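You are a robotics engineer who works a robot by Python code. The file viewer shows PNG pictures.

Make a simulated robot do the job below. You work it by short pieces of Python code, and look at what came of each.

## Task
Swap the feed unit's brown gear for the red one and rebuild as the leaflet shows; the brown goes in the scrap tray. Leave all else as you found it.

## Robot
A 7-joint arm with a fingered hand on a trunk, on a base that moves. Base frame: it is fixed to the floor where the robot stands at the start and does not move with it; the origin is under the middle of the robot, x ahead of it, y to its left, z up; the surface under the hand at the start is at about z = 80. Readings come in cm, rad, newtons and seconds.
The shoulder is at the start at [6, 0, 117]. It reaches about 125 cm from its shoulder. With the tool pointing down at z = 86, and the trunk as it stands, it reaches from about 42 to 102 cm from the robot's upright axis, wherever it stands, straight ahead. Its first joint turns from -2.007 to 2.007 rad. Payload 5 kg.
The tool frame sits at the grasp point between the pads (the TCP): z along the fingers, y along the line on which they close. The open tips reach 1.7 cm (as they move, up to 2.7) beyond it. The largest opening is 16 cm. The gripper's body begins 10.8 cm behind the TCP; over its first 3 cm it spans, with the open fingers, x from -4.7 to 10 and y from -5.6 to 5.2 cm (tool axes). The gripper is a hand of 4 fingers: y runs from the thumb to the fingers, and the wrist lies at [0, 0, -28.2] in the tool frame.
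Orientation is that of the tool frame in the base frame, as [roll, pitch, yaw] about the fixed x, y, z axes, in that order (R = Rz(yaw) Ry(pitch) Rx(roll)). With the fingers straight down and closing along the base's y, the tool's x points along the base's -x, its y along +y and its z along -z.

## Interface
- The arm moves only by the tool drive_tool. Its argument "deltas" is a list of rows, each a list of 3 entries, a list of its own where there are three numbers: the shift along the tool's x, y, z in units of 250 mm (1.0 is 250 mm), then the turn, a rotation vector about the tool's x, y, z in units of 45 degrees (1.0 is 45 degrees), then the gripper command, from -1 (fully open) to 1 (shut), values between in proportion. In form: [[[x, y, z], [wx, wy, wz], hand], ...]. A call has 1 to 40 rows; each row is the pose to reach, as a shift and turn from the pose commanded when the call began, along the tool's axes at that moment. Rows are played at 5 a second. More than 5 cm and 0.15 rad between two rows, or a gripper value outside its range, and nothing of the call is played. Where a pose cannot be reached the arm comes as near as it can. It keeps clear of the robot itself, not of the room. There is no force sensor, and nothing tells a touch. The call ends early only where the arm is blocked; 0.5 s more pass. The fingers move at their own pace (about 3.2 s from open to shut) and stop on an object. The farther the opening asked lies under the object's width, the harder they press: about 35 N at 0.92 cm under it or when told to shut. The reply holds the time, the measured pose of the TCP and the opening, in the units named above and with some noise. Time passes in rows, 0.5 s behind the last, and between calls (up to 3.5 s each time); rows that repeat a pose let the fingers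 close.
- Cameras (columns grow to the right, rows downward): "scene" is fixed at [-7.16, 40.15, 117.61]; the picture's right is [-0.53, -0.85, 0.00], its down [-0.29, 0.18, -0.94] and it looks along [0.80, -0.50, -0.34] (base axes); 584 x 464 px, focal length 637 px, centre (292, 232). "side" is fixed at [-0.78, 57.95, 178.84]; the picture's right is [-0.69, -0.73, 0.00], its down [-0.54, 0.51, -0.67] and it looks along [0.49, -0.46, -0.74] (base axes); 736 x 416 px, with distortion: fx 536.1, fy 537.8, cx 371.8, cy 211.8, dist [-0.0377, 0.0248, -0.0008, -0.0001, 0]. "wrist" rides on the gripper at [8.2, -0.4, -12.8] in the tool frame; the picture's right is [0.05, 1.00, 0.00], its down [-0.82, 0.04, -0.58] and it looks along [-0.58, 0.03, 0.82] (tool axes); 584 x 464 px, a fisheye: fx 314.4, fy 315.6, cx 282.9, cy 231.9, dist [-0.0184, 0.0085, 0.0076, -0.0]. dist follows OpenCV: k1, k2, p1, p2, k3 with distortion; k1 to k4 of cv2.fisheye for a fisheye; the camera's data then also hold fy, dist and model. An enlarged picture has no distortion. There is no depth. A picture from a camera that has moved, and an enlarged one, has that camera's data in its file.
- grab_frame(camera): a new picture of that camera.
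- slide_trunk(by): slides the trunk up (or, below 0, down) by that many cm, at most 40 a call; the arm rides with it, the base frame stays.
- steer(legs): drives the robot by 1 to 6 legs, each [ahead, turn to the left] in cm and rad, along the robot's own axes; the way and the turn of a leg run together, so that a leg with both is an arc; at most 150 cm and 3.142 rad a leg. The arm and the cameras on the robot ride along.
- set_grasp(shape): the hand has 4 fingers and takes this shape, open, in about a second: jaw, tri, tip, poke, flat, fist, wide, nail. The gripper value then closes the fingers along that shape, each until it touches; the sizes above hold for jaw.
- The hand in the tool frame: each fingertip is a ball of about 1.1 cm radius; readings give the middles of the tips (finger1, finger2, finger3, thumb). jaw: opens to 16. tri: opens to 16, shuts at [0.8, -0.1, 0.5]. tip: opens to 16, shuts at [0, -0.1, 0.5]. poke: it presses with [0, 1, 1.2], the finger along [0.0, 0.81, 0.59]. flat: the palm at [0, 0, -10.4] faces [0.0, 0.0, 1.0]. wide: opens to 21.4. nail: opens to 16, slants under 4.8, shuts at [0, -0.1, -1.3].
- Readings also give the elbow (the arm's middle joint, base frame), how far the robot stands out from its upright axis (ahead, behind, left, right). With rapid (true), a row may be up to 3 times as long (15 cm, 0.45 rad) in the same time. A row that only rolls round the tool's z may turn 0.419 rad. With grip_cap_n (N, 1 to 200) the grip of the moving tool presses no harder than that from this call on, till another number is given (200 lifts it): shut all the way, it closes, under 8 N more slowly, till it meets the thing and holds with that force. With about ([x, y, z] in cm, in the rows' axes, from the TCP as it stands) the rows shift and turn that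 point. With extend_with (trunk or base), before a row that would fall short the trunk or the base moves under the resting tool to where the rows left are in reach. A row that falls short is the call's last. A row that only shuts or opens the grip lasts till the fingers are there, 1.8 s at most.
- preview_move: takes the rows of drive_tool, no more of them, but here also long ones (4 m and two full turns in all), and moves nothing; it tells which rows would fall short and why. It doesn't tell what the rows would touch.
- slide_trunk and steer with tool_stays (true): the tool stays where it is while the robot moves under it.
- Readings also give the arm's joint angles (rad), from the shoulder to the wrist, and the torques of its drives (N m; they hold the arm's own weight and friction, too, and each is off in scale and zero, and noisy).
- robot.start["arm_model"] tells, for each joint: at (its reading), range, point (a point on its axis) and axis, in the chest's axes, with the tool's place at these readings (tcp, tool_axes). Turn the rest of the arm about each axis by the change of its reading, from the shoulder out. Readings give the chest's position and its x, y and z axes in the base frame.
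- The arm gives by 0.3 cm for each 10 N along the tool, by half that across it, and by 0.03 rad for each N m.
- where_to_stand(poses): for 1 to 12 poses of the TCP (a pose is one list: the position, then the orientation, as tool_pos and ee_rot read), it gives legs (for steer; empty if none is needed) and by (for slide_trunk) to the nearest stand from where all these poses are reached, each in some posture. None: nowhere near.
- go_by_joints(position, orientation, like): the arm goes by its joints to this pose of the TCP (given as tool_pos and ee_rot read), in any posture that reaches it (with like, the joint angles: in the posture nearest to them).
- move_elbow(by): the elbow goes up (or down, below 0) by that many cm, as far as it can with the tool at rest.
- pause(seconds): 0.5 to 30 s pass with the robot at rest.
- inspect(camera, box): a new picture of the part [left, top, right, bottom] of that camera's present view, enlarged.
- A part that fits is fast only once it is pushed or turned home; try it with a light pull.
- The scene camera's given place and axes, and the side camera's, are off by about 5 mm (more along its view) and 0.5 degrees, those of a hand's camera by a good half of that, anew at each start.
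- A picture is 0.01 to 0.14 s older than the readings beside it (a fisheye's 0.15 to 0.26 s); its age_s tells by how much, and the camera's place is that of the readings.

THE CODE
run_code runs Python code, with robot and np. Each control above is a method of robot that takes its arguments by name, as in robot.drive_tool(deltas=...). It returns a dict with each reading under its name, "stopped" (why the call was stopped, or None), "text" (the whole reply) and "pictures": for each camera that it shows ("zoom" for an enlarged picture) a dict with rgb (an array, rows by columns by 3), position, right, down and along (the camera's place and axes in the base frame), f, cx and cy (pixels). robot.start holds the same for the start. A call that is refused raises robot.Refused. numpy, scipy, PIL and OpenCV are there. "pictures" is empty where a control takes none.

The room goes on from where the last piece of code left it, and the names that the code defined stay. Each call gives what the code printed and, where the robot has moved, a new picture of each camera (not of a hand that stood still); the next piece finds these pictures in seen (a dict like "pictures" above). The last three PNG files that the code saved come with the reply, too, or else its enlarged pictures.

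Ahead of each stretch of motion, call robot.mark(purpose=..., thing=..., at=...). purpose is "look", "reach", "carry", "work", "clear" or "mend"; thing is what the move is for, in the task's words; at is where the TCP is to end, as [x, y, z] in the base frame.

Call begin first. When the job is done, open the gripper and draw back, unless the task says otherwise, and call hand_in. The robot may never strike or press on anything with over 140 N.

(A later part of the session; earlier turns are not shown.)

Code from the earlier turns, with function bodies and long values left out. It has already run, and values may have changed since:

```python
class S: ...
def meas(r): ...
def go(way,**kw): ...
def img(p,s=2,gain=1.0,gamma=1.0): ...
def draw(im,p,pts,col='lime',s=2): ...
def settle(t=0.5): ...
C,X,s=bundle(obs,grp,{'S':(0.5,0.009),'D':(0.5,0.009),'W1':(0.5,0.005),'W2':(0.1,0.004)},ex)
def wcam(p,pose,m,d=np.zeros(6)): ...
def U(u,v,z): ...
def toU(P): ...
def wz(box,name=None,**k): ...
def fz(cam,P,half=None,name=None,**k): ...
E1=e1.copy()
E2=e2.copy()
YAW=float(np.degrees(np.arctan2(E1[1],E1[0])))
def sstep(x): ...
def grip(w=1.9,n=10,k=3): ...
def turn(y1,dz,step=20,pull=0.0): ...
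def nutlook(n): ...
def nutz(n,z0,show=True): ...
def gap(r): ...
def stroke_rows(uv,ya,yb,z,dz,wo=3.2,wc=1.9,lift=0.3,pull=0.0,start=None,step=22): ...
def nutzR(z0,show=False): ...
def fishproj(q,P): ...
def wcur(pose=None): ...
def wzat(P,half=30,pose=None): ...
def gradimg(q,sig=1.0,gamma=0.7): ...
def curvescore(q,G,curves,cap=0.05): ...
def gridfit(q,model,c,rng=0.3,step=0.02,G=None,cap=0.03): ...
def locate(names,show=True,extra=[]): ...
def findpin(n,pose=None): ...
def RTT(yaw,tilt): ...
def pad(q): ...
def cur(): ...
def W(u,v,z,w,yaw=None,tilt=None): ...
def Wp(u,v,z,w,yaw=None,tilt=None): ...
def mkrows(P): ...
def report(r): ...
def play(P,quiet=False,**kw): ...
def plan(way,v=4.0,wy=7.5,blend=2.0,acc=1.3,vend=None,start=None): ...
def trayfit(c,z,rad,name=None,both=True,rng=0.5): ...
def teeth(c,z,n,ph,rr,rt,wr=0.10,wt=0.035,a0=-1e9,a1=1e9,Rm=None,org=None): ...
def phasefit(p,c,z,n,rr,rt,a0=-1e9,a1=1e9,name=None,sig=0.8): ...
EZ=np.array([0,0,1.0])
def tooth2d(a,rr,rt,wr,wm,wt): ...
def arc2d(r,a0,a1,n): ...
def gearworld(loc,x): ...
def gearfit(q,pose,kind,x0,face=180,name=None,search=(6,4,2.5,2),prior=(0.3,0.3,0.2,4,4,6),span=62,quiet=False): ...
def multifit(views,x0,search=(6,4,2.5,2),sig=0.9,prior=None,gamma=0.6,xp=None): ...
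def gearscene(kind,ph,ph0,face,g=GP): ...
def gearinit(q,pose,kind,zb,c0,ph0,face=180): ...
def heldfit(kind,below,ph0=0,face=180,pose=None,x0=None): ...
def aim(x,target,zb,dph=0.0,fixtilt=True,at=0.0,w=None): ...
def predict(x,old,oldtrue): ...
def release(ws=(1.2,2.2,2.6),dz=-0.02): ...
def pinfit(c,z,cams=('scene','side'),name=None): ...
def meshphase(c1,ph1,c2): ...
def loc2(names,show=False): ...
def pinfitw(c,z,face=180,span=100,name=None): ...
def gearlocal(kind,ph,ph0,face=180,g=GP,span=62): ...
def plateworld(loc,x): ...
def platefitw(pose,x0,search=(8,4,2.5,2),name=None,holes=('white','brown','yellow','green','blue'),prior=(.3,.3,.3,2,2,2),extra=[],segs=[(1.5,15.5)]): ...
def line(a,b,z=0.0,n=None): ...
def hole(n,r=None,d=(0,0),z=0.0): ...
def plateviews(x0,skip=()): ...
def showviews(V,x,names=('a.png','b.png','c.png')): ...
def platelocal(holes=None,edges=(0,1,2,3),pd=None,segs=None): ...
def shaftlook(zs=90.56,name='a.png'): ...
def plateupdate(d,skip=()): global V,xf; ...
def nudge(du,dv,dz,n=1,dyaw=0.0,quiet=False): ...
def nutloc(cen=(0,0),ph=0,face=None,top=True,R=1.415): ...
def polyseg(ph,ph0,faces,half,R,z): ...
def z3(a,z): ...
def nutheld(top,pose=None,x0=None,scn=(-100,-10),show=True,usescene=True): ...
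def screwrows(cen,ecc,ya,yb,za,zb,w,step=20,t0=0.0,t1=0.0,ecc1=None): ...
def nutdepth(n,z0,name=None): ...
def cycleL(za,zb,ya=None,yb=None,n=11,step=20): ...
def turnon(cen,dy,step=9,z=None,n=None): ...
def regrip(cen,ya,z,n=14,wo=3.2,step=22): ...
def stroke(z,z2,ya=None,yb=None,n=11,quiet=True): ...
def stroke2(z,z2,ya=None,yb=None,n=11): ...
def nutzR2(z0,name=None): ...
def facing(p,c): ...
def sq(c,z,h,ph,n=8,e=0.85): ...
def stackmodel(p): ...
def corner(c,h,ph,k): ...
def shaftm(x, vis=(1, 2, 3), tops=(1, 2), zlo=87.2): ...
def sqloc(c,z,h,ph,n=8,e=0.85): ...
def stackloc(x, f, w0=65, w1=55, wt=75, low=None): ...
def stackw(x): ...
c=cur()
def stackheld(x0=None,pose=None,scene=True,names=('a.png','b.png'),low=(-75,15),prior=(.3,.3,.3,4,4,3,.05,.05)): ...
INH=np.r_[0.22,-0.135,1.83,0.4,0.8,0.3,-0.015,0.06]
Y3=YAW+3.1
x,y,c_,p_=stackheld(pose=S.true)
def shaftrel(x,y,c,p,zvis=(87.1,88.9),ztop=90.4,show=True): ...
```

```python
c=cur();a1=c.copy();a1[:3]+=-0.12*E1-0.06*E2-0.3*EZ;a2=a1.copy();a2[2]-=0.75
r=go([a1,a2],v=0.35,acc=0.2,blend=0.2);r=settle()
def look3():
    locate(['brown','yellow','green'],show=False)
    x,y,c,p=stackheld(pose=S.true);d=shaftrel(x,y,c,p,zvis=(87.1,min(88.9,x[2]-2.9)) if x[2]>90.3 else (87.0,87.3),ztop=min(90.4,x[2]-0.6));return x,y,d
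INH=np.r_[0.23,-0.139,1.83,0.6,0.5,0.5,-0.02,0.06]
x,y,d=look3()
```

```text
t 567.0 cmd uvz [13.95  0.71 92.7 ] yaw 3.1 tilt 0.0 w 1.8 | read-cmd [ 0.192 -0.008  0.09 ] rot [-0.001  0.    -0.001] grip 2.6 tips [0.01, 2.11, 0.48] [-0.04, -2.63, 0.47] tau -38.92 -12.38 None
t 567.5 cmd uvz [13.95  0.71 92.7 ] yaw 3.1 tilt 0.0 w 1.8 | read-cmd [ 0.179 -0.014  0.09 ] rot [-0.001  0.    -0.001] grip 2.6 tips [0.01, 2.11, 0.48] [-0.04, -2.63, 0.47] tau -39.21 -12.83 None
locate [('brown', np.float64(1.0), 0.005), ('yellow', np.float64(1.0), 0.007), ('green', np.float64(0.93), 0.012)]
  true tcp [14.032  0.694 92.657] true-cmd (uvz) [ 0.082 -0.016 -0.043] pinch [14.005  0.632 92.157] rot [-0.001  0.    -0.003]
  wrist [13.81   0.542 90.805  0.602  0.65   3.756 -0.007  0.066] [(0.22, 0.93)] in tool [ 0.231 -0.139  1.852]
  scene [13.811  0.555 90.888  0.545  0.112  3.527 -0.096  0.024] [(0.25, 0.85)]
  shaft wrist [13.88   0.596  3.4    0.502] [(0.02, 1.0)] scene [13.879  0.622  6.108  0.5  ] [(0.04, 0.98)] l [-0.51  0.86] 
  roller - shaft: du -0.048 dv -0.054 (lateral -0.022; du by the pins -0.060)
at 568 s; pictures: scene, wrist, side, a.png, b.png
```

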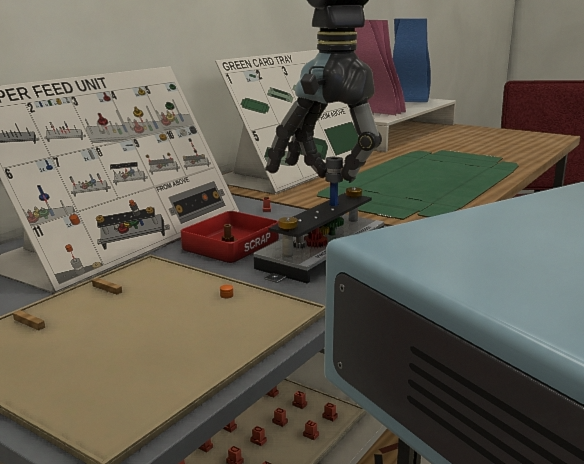

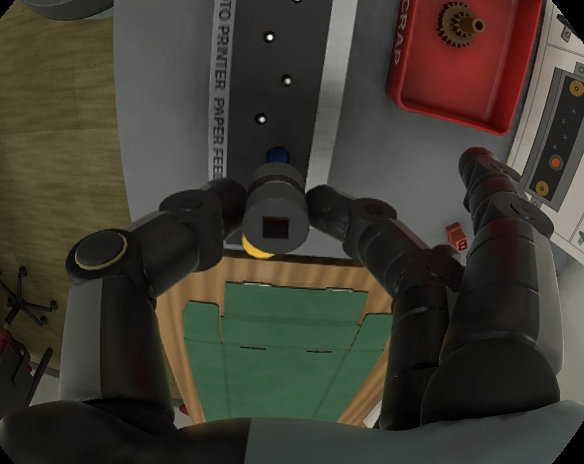

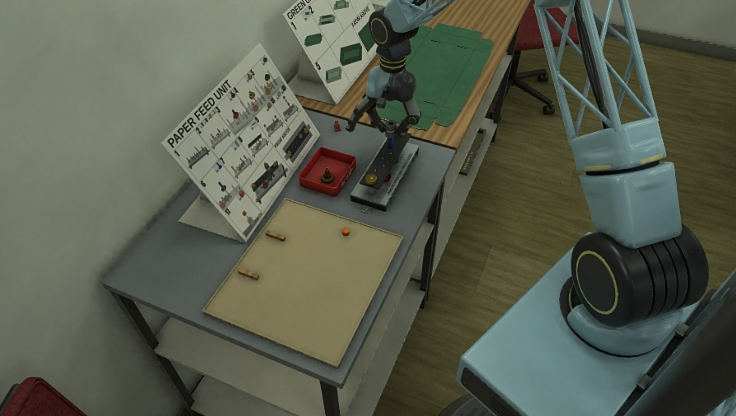

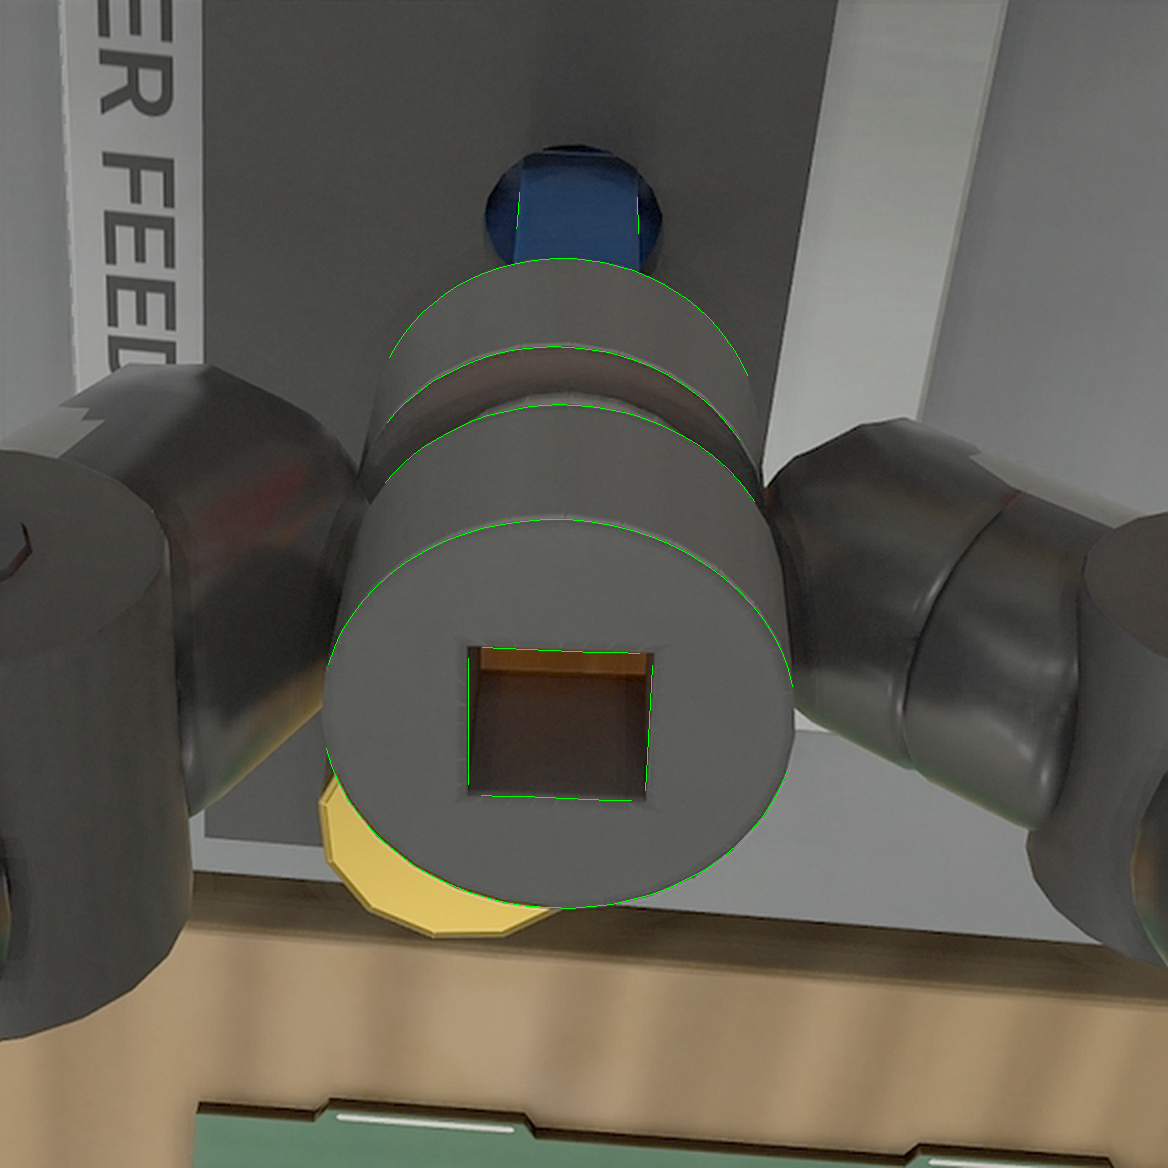

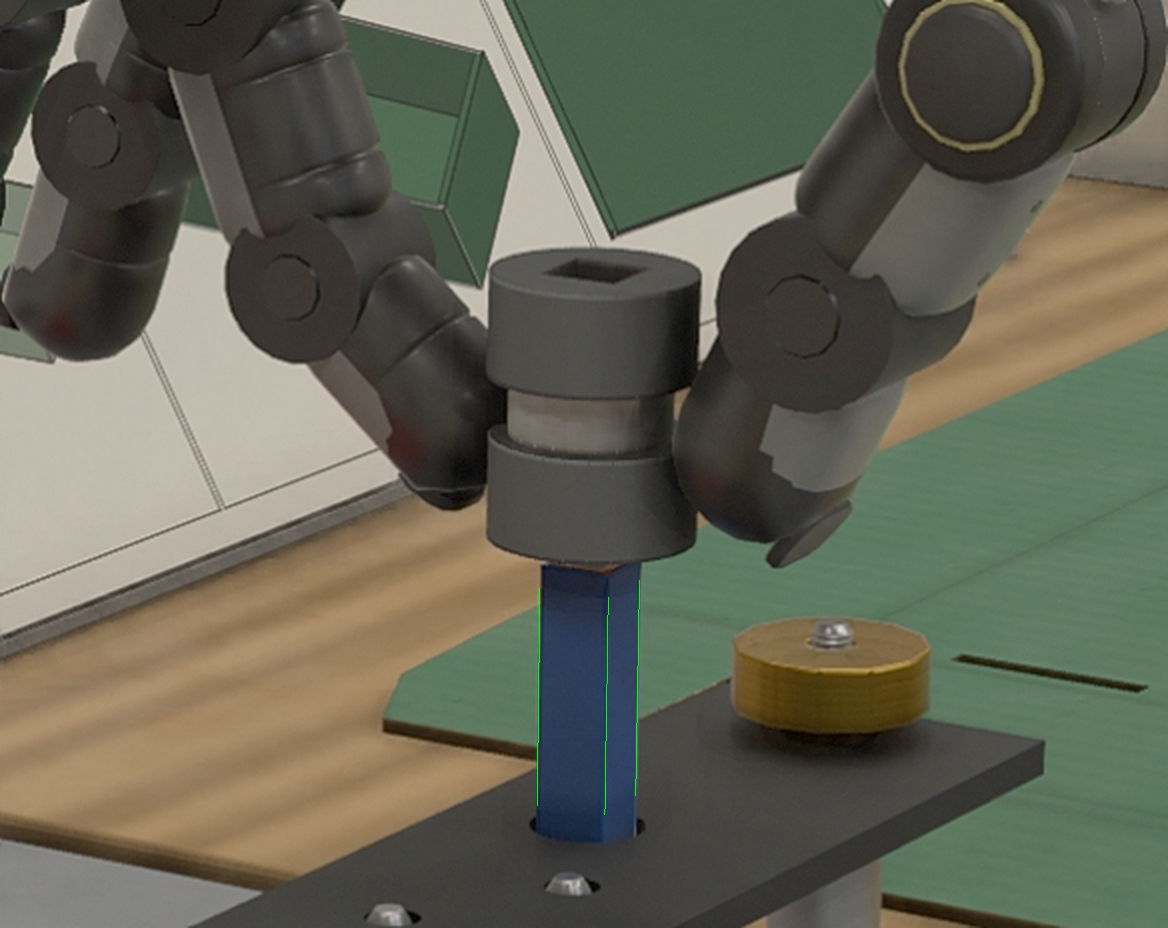

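```python
r=nudge(0.035,0.035,-0.12,n=2);r=settle()
x,y,d=look3()
```

```text
t 568.2 cmd uvz [13.985  0.745 92.58 ] yaw 3.1 tilt 0.0 w 1.8 | read-cmd [-0.015  0.063  0.   ] rot [-0.001  0.    -0.001] grip 2.6 tips [0.01, 2.11, 0.48] [-0.04, -2.63, 0.47] tau -39.34 -12.2 None
t 568.7 cmd uvz [13.985  0.745 92.58 ] yaw 3.1 tilt 0.0 w 1.8 | read-cmd [-0.015  0.063 -0.01 ] rot [-0.001  0.    -0.001] grip 2.6 tips [0.01, 2.11, 0.48] [-0.04, -2.63, 0.47] tau -39.24 -11.28 None
locate [('brown', np.float64(1.0), 0.006), ('yellow', np.float64(0.99), 0.007), ('green', np.float64(0.92), 0.012)]
  true tcp [14.009  0.743 92.504] true-cmd (uvz) [ 0.024 -0.002 -0.076] pinch [13.983  0.681 92.004] rot [-0.001  0.    -0.002]
  wrist [13.786  0.59  90.654  0.599  0.657  3.724 -0.008  0.066] [(0.23, 0.94)] in tool [ 0.232 -0.139  1.85 ]
  scene [13.809  0.621 90.697  0.724  0.277  3.266 -0.064  0.047] [(0.2, 0.87)]
  shaft wrist [13.88   0.603  3.4    0.504] [(0.07, 1.0)] scene [13.879  0.622  6.115  0.5  ] [(0.21, 0.98)] l [-0.51  0.86] 
  roller - shaft: du -0.090 dv -0.013 (lateral 0.035; du by the pins -0.084)
at 569 s; pictures: scene, wrist, side, a.png, b.png
```

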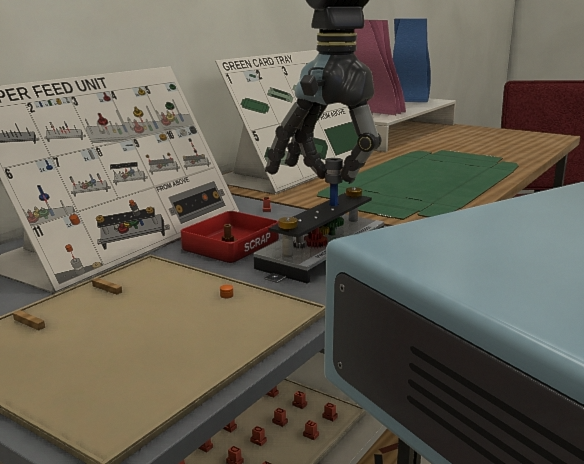

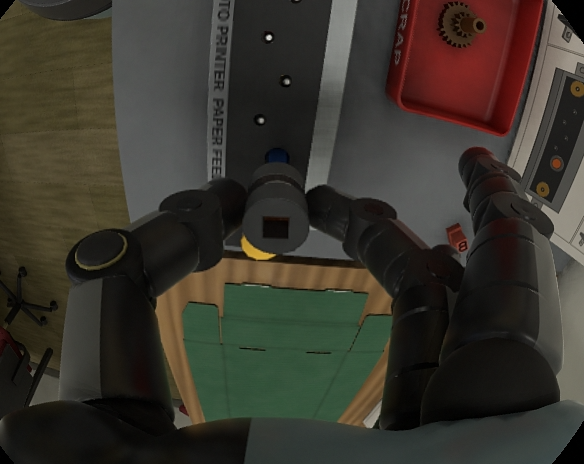

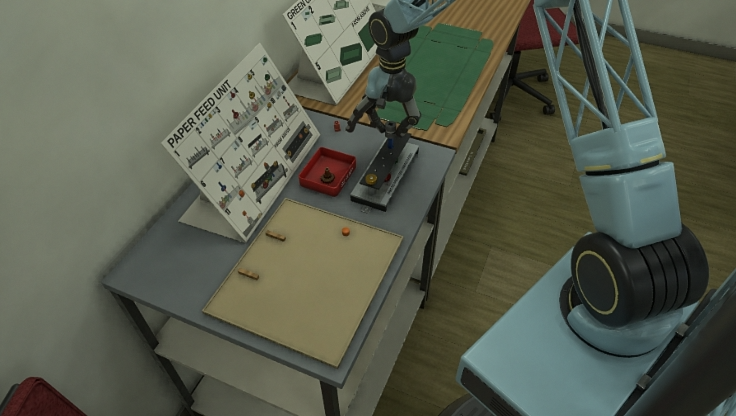

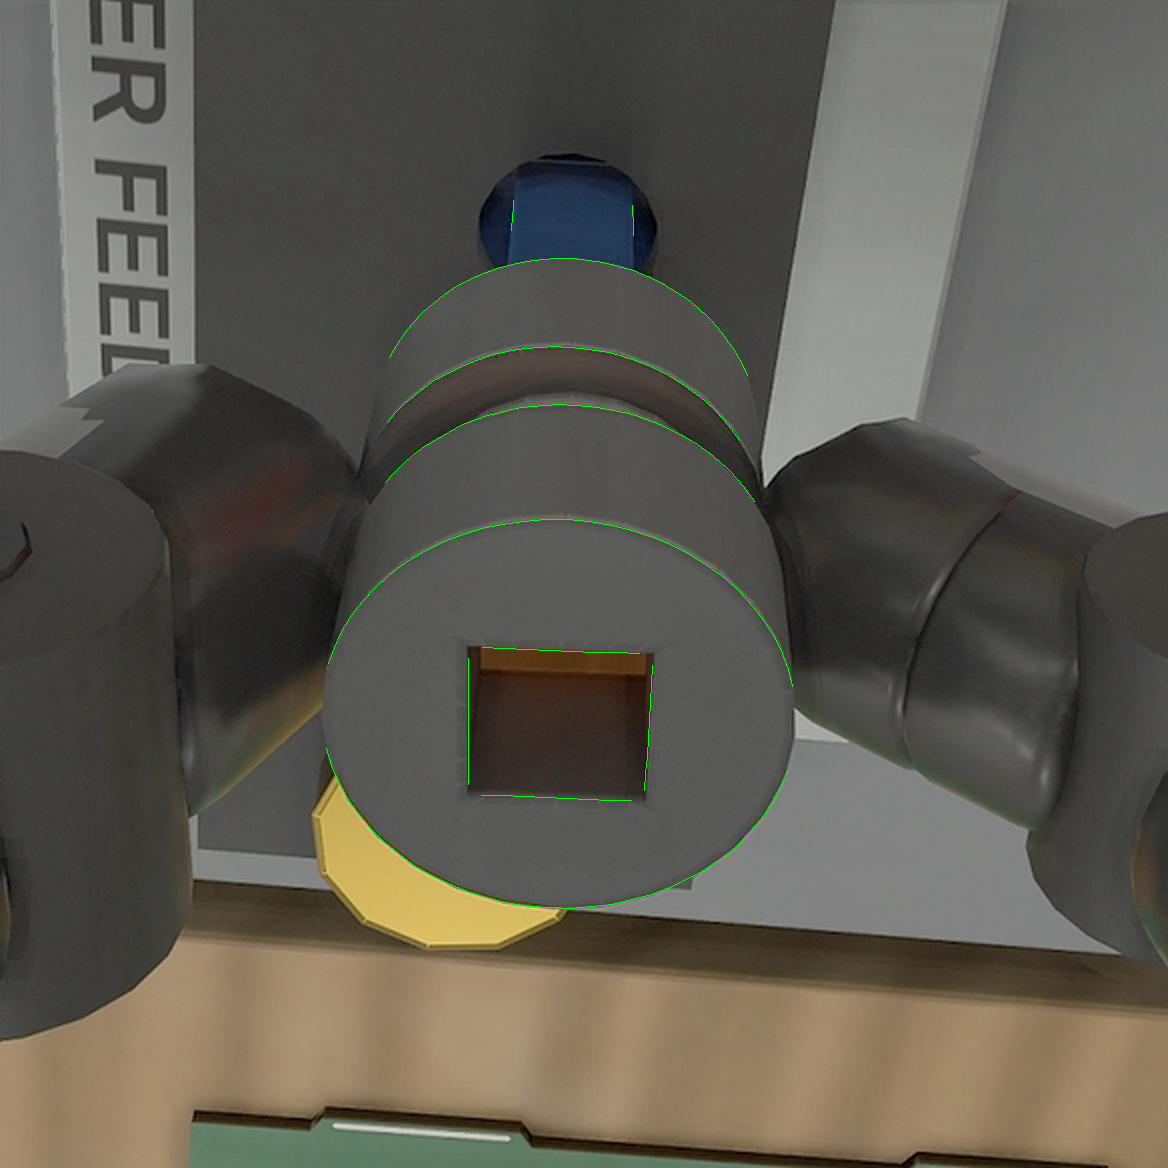

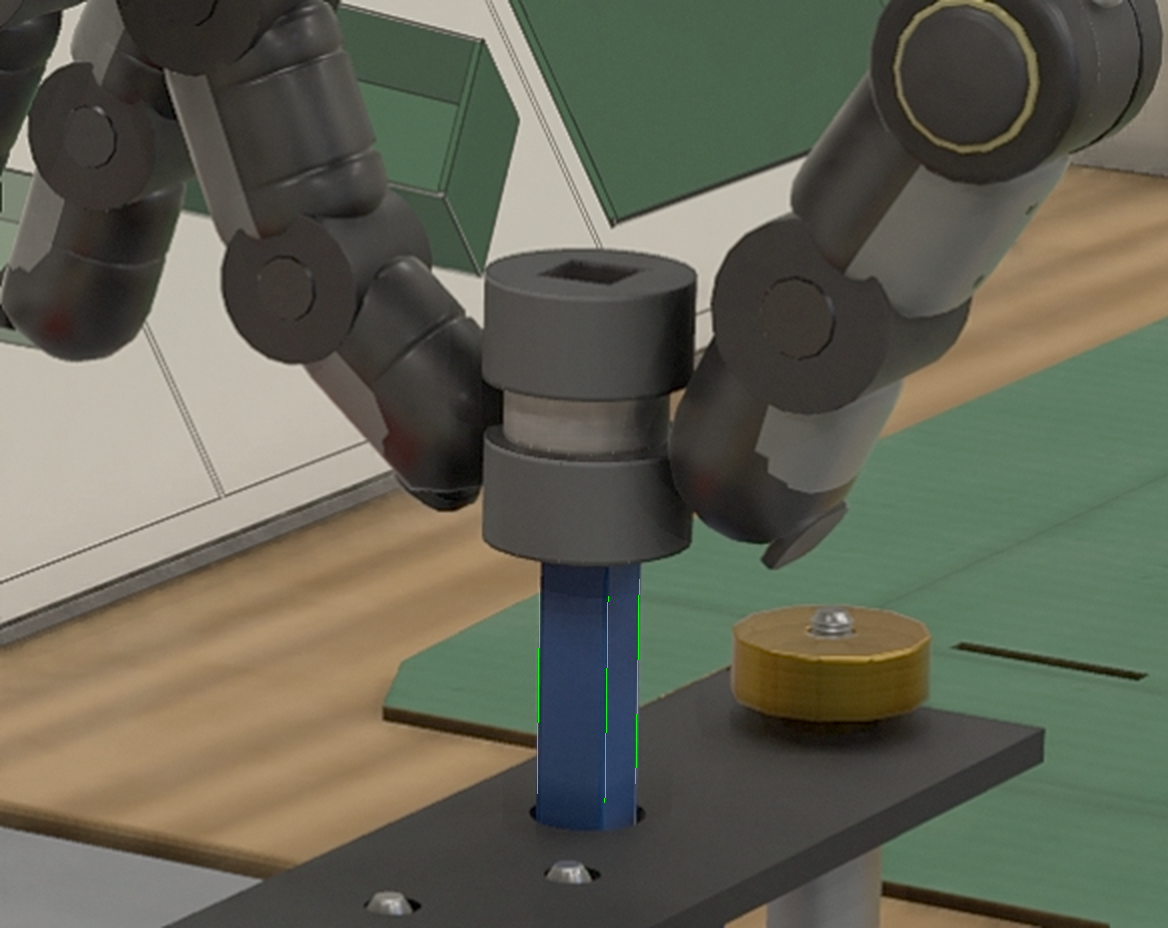

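```python
r=nudge(0.07,0.005,-0.03,n=1);r=settle()
x,y,d=look3()
```

```text
t 569.3 cmd uvz [14.055  0.75  92.55 ] yaw 3.1 tilt 0.0 w 1.8 | read-cmd [ 0.123  0.034 -0.05 ] rot [-0.001  0.    -0.001] grip 2.6 tips [0.01, 2.11, 0.48] [-0.04, -2.63, 0.47] tau -38.68 -12.89 None
t 569.8 cmd uvz [14.055  0.75  92.55 ] yaw 3.1 tilt 0.0 w 1.8 | read-cmd [ 0.114  0.038 -0.04 ] rot [-0.001  0.    -0.001] grip 2.6 tips [0.01, 2.11, 0.48] [-0.04, -2.63, 0.47] tau -41.27 -12.42 None
locate [('brown', np.float64(1.0), 0.003), ('yellow', np.float64(1.0), 0.008), ('green', np.float64(0.91), 0.012)]
  true tcp [14.159  0.723 92.442] true-cmd (uvz) [ 0.104 -0.027 -0.108] pinch [14.132  0.662 91.942] rot [-0.001  0.    -0.002]
  wrist [13.935  0.57  90.592  0.58   0.664  3.874 -0.008  0.065] [(0.22, 0.94)] in tool [ 0.233 -0.14   1.85 ]
  scene [13.937  0.585 90.685  0.625  0.172  3.594 -0.077  0.037] [(0.24, 0.87)]
  shaft wrist [13.88   0.596  3.4    0.502] [(0.02, 1.0)] scene [13.88   0.621  5.668  0.5  ] [(0.21, 1.0)] l [-0.51  0.86] 
  roller - shaft: du 0.073 dv -0.026 (lateral -0.060; du by the pins 0.065)
at 570 s; pictures: scene, wrist, side, a.png, b.png
```

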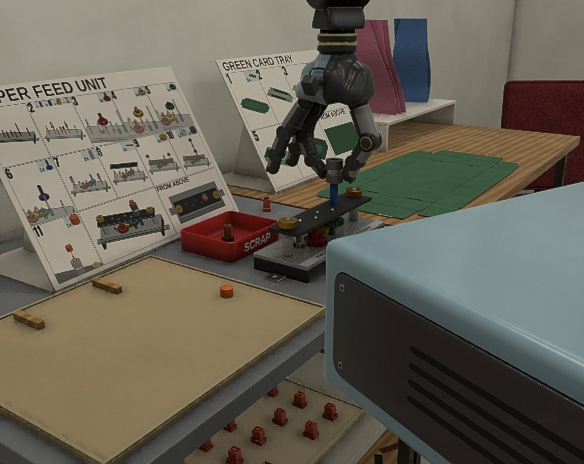

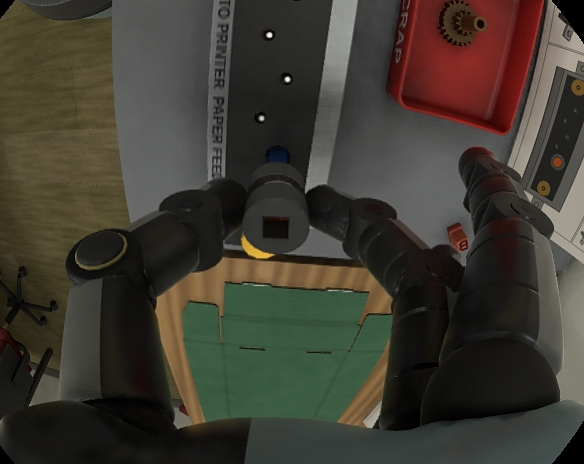

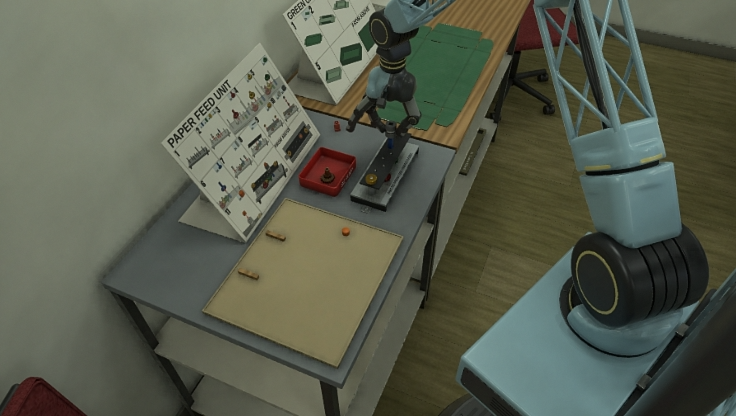

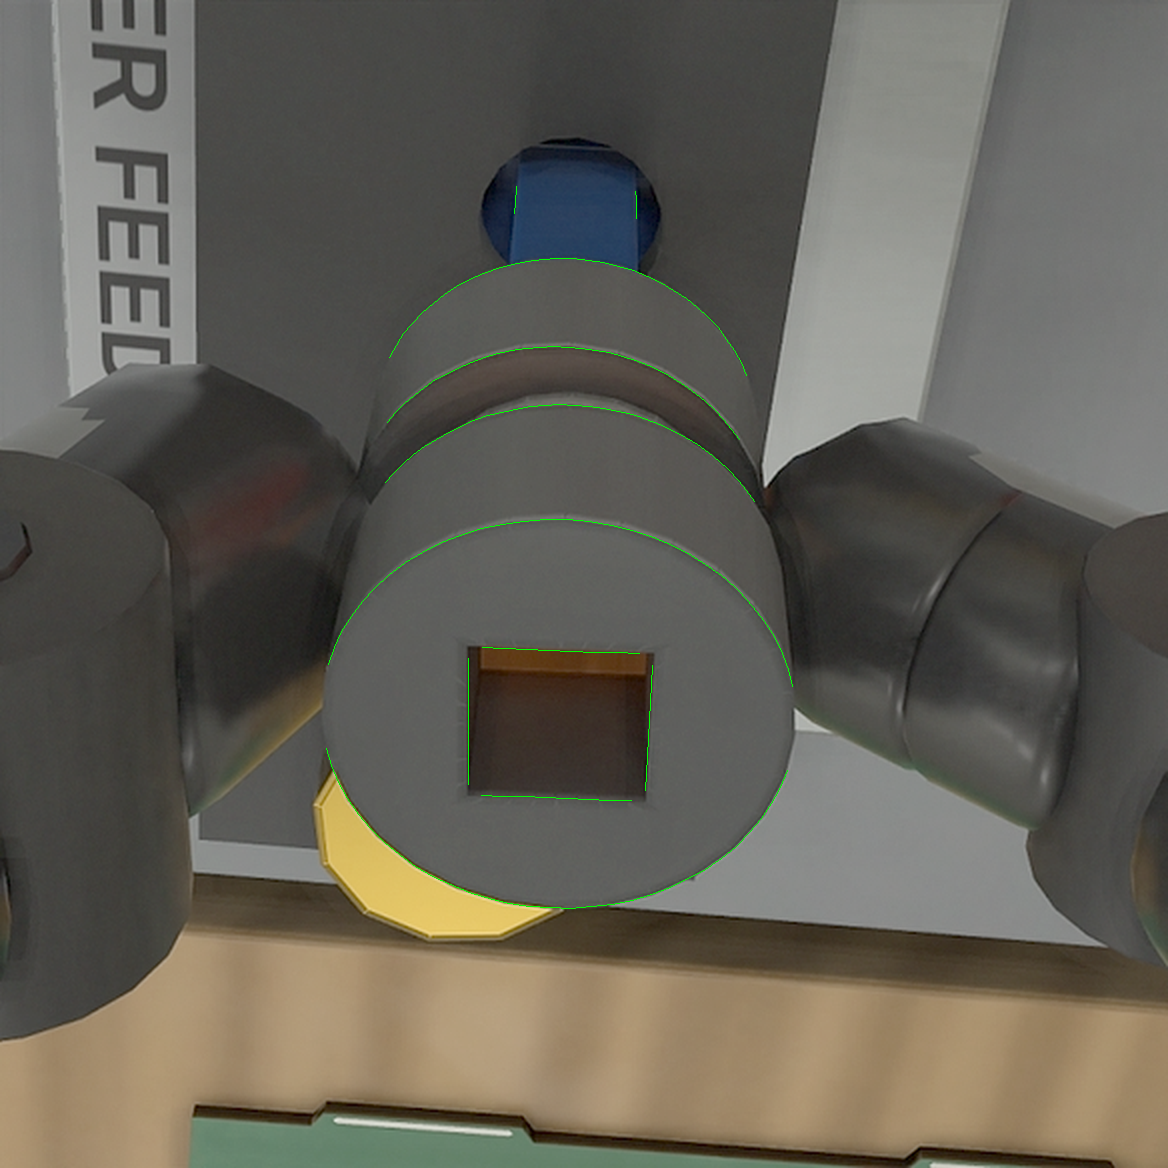

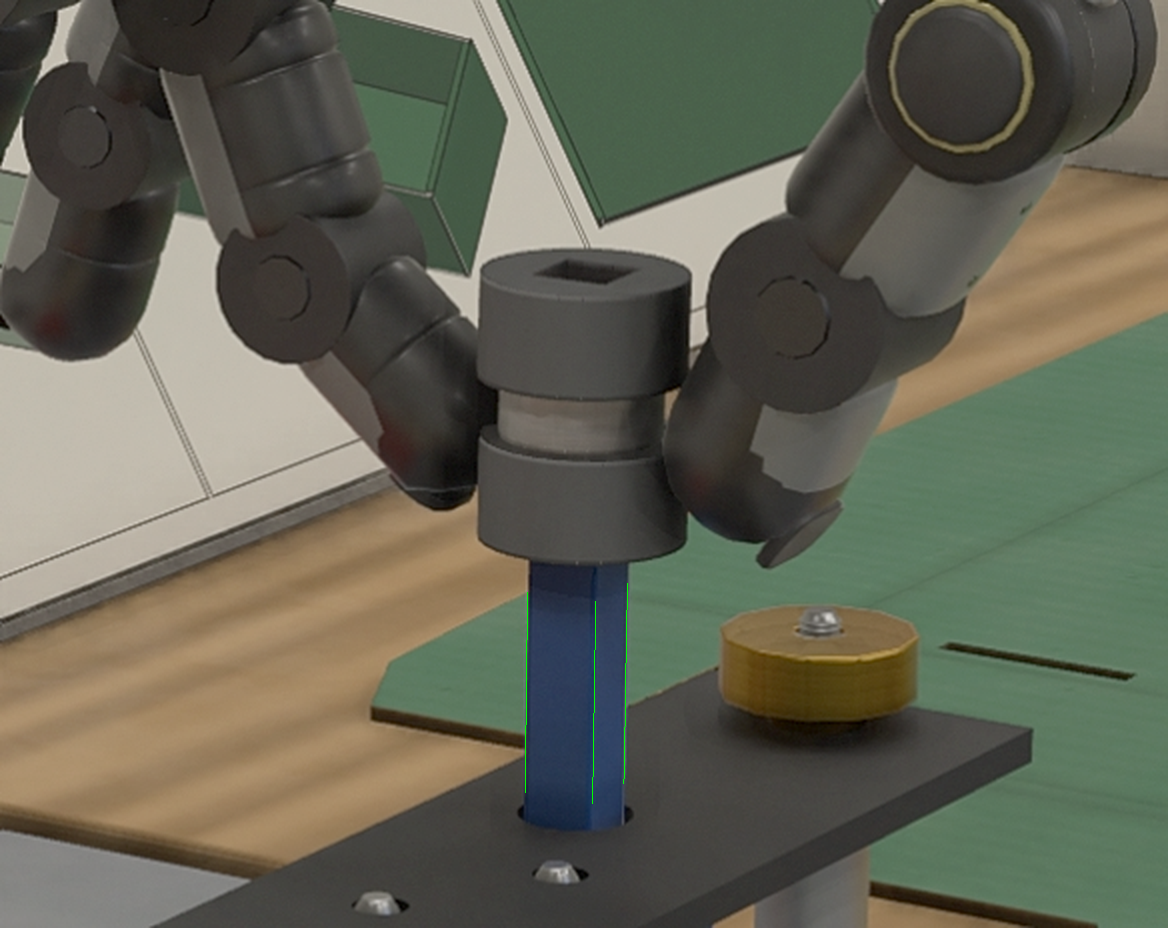

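```python
c=cur();rows=[]
for du,dv,dz in((-0.03,0.015,-0.07),(-0.045,0.02,-0.14),(-0.04,0.02,-0.21),(-0.035,0.02,-0.28)):
    q_=c.copy();q_[:3]+=du*E1+dv*E2+dz*EZ;rows.append(q_)
r=play(rows);r=settle()
x,y,d=look3()
```

```text
t 570.8 cmd uvz [14.02  0.77 92.27] yaw 3.1 tilt 0.0 w 1.8 | read-cmd [0.086 0.024 0.03 ] rot [-0.001  0.    -0.001] grip 2.6 tips [0.01, 2.11, 0.48] [-0.04, -2.63, 0.47] tau -39.02 -13.89 None
t 571.3 cmd uvz [14.02  0.77 92.27] yaw 3.1 tilt 0.0 w 1.8 | read-cmd [0.095 0.02  0.03 ] rot [-0.001  0.    -0.001] grip 2.6 tips [0.01, 2.11, 0.48] [-0.04, -2.63, 0.47] tau -40.95 -13.3 None
locate [('brown', np.float64(1.0), 0.003), ('yellow', np.float64(1.0), 0.008), ('green', np.float64(0.92), 0.012)]
  true tcp [14.077  0.75  92.173] true-cmd (uvz) [ 0.057 -0.02  -0.097] pinch [14.051  0.688 91.673] rot [-0.001  0.    -0.002]
  wrist [13.854  0.598 90.321  0.607  0.696  3.744 -0.01   0.065] [(0.22, 0.93)] in tool [ 0.233 -0.139  1.852]
  scene [13.872  0.629 90.411  0.594  0.057  3.51  -0.102  0.006] [(0.2, 0.91)]
  shaft wrist [13.88   0.6    3.4    0.505] [(0.12, 1.0)] scene [13.878  0.624  6.348  0.501] [(0.07, 1.0)] l [-0.51  0.86] 
  roller - shaft: du -0.017 dv -0.001 (lateral 0.008; du by the pins -0.016)
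at 571 s; pictures: scene, wrist, side, a.png, b.png
```

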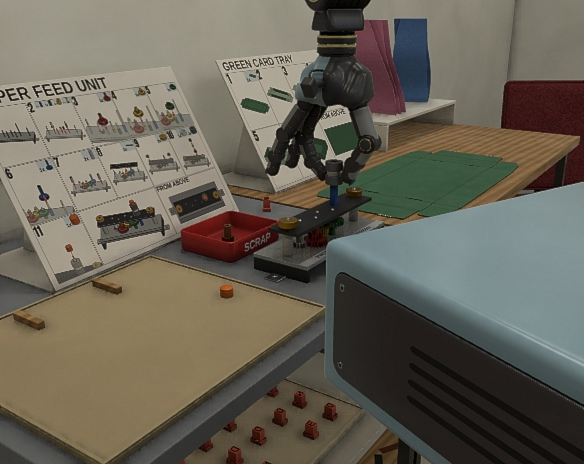

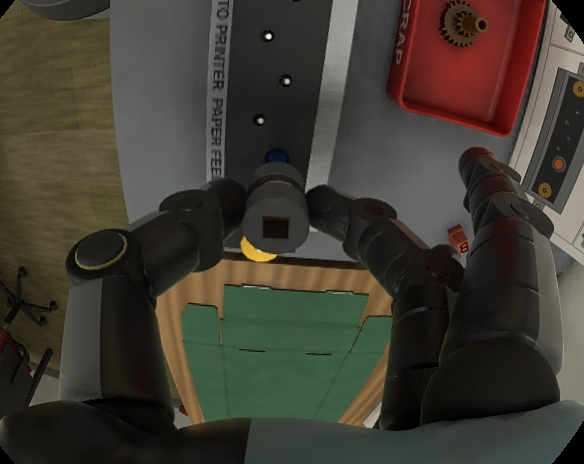

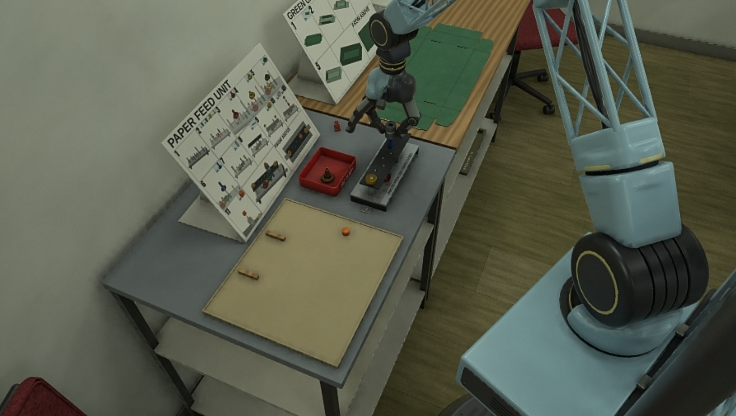

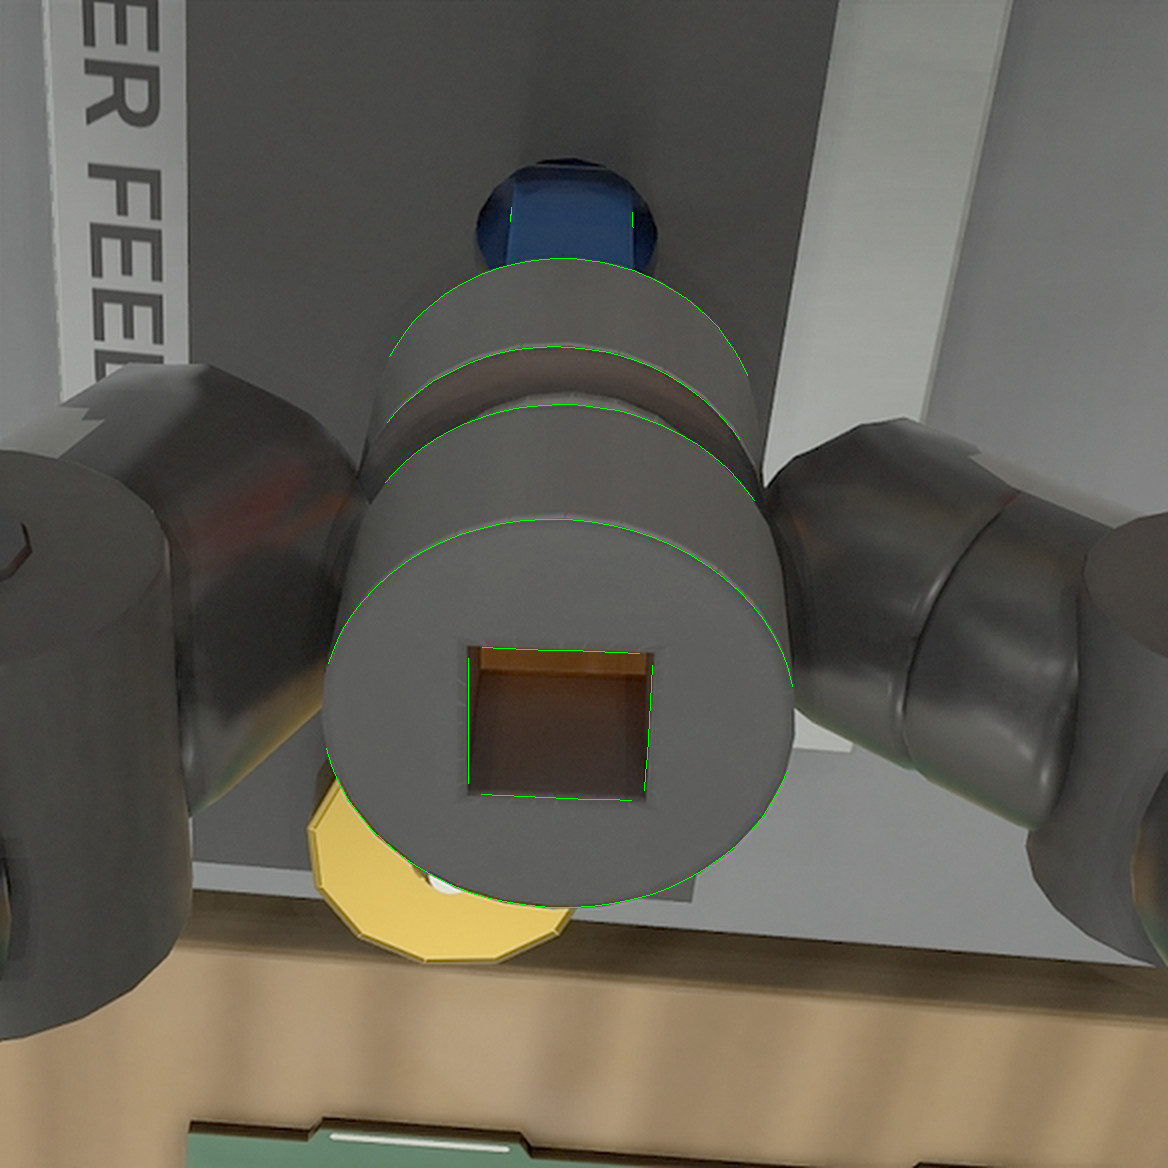

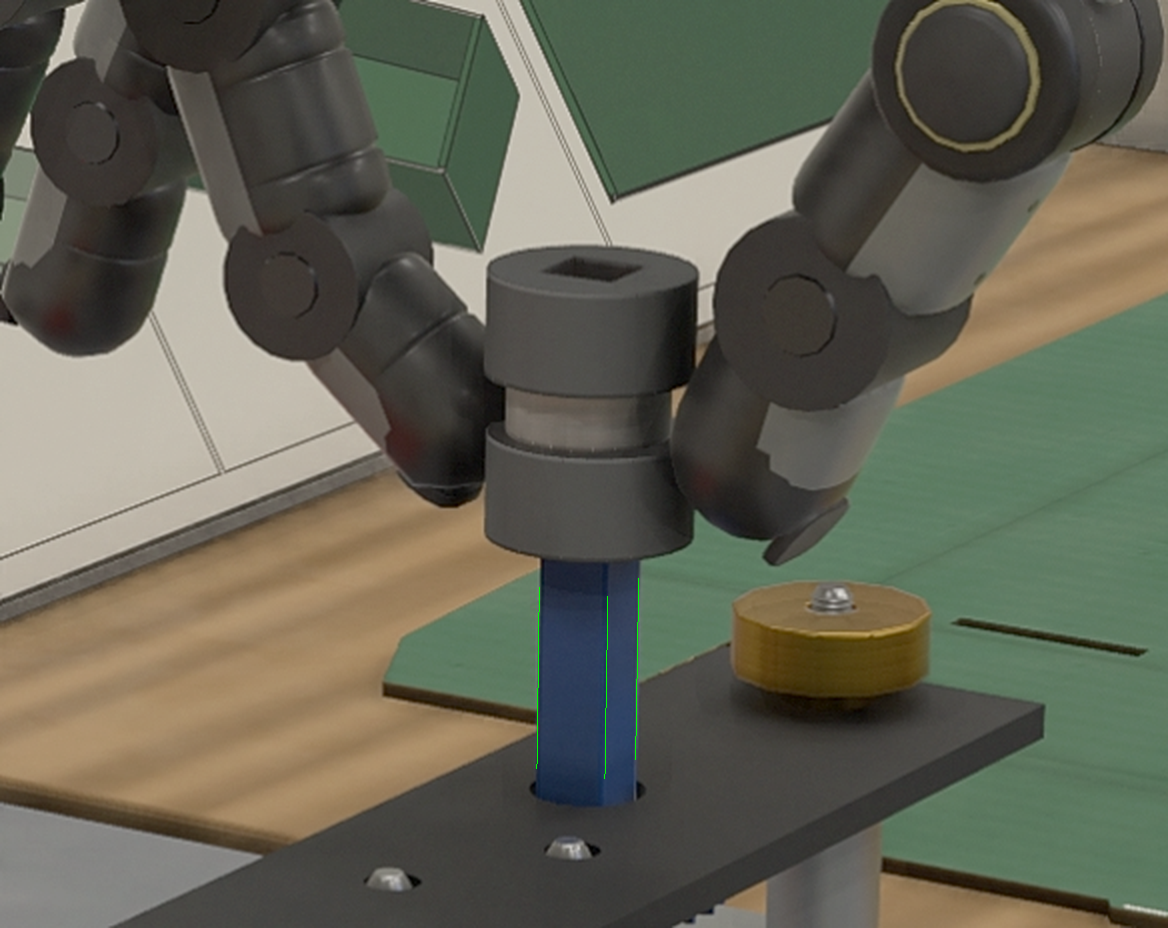

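```python
c=cur();a1=c.copy();a1[:3]+=0.005*E1-0.015*E2-1.2*EZ;a2=c.copy();a2[:3]+=0.0*E1-0.04*E2-1.9*EZ;a3=c.copy();a3[:3]+=-0.04*E2-2.35*EZ
r=go([a1,a2,a3],v=0.3,acc=0.15,blend=0.2);r=settle()
locate(['brown','yellow','green'],show=False)
x,y,c_,p_=stackheld(pose=S.true)
```

```text
t 573.3 cmd uvz [14.02  0.73 89.92] yaw 3.1 tilt 0.0 w 1.8 | read-cmd [0.032 0.141 0.05 ] rot [-0.001  0.    -0.001] grip 2.59 tips [0.01, 2.11, 0.48] [-0.04, -2.63, 0.47] tau -39.46 -12.74 None
t 573.9 cmd uvz [14.02  0.73 89.92] yaw 3.1 tilt 0.0 w 1.8 | read-cmd [ 0.062  0.161 -0.02 ] rot [-0.001  0.    -0.001] grip 2.59 tips [0.01, 2.11, 0.48] [-0.04, -2.63, 0.47] tau -39.92 -11.86 None
locate [('brown', np.float64(1.0), 0.005), ('yellow', np.float64(0.95), 0.008), ('green', np.float64(0.82), 0.157)]
  true tcp [14.043  0.852 89.925] true-cmd (uvz) [0.023 0.122 0.005] pinch [14.017  0.79  89.425] rot [-0.001  0.    -0.002]
  wrist [13.773  0.689 88.196  0.537  0.285 11.857  0.069  0.119] [(0.31, 0.84)] in tool [ 0.28  -0.148  1.728]
  scene [13.743  0.718 88.126  1.177  0.146 11.821  0.215  0.269] [(0.34, 0.78)]
at 574 s; pictures: scene, wrist, side, a.png, b.png
```

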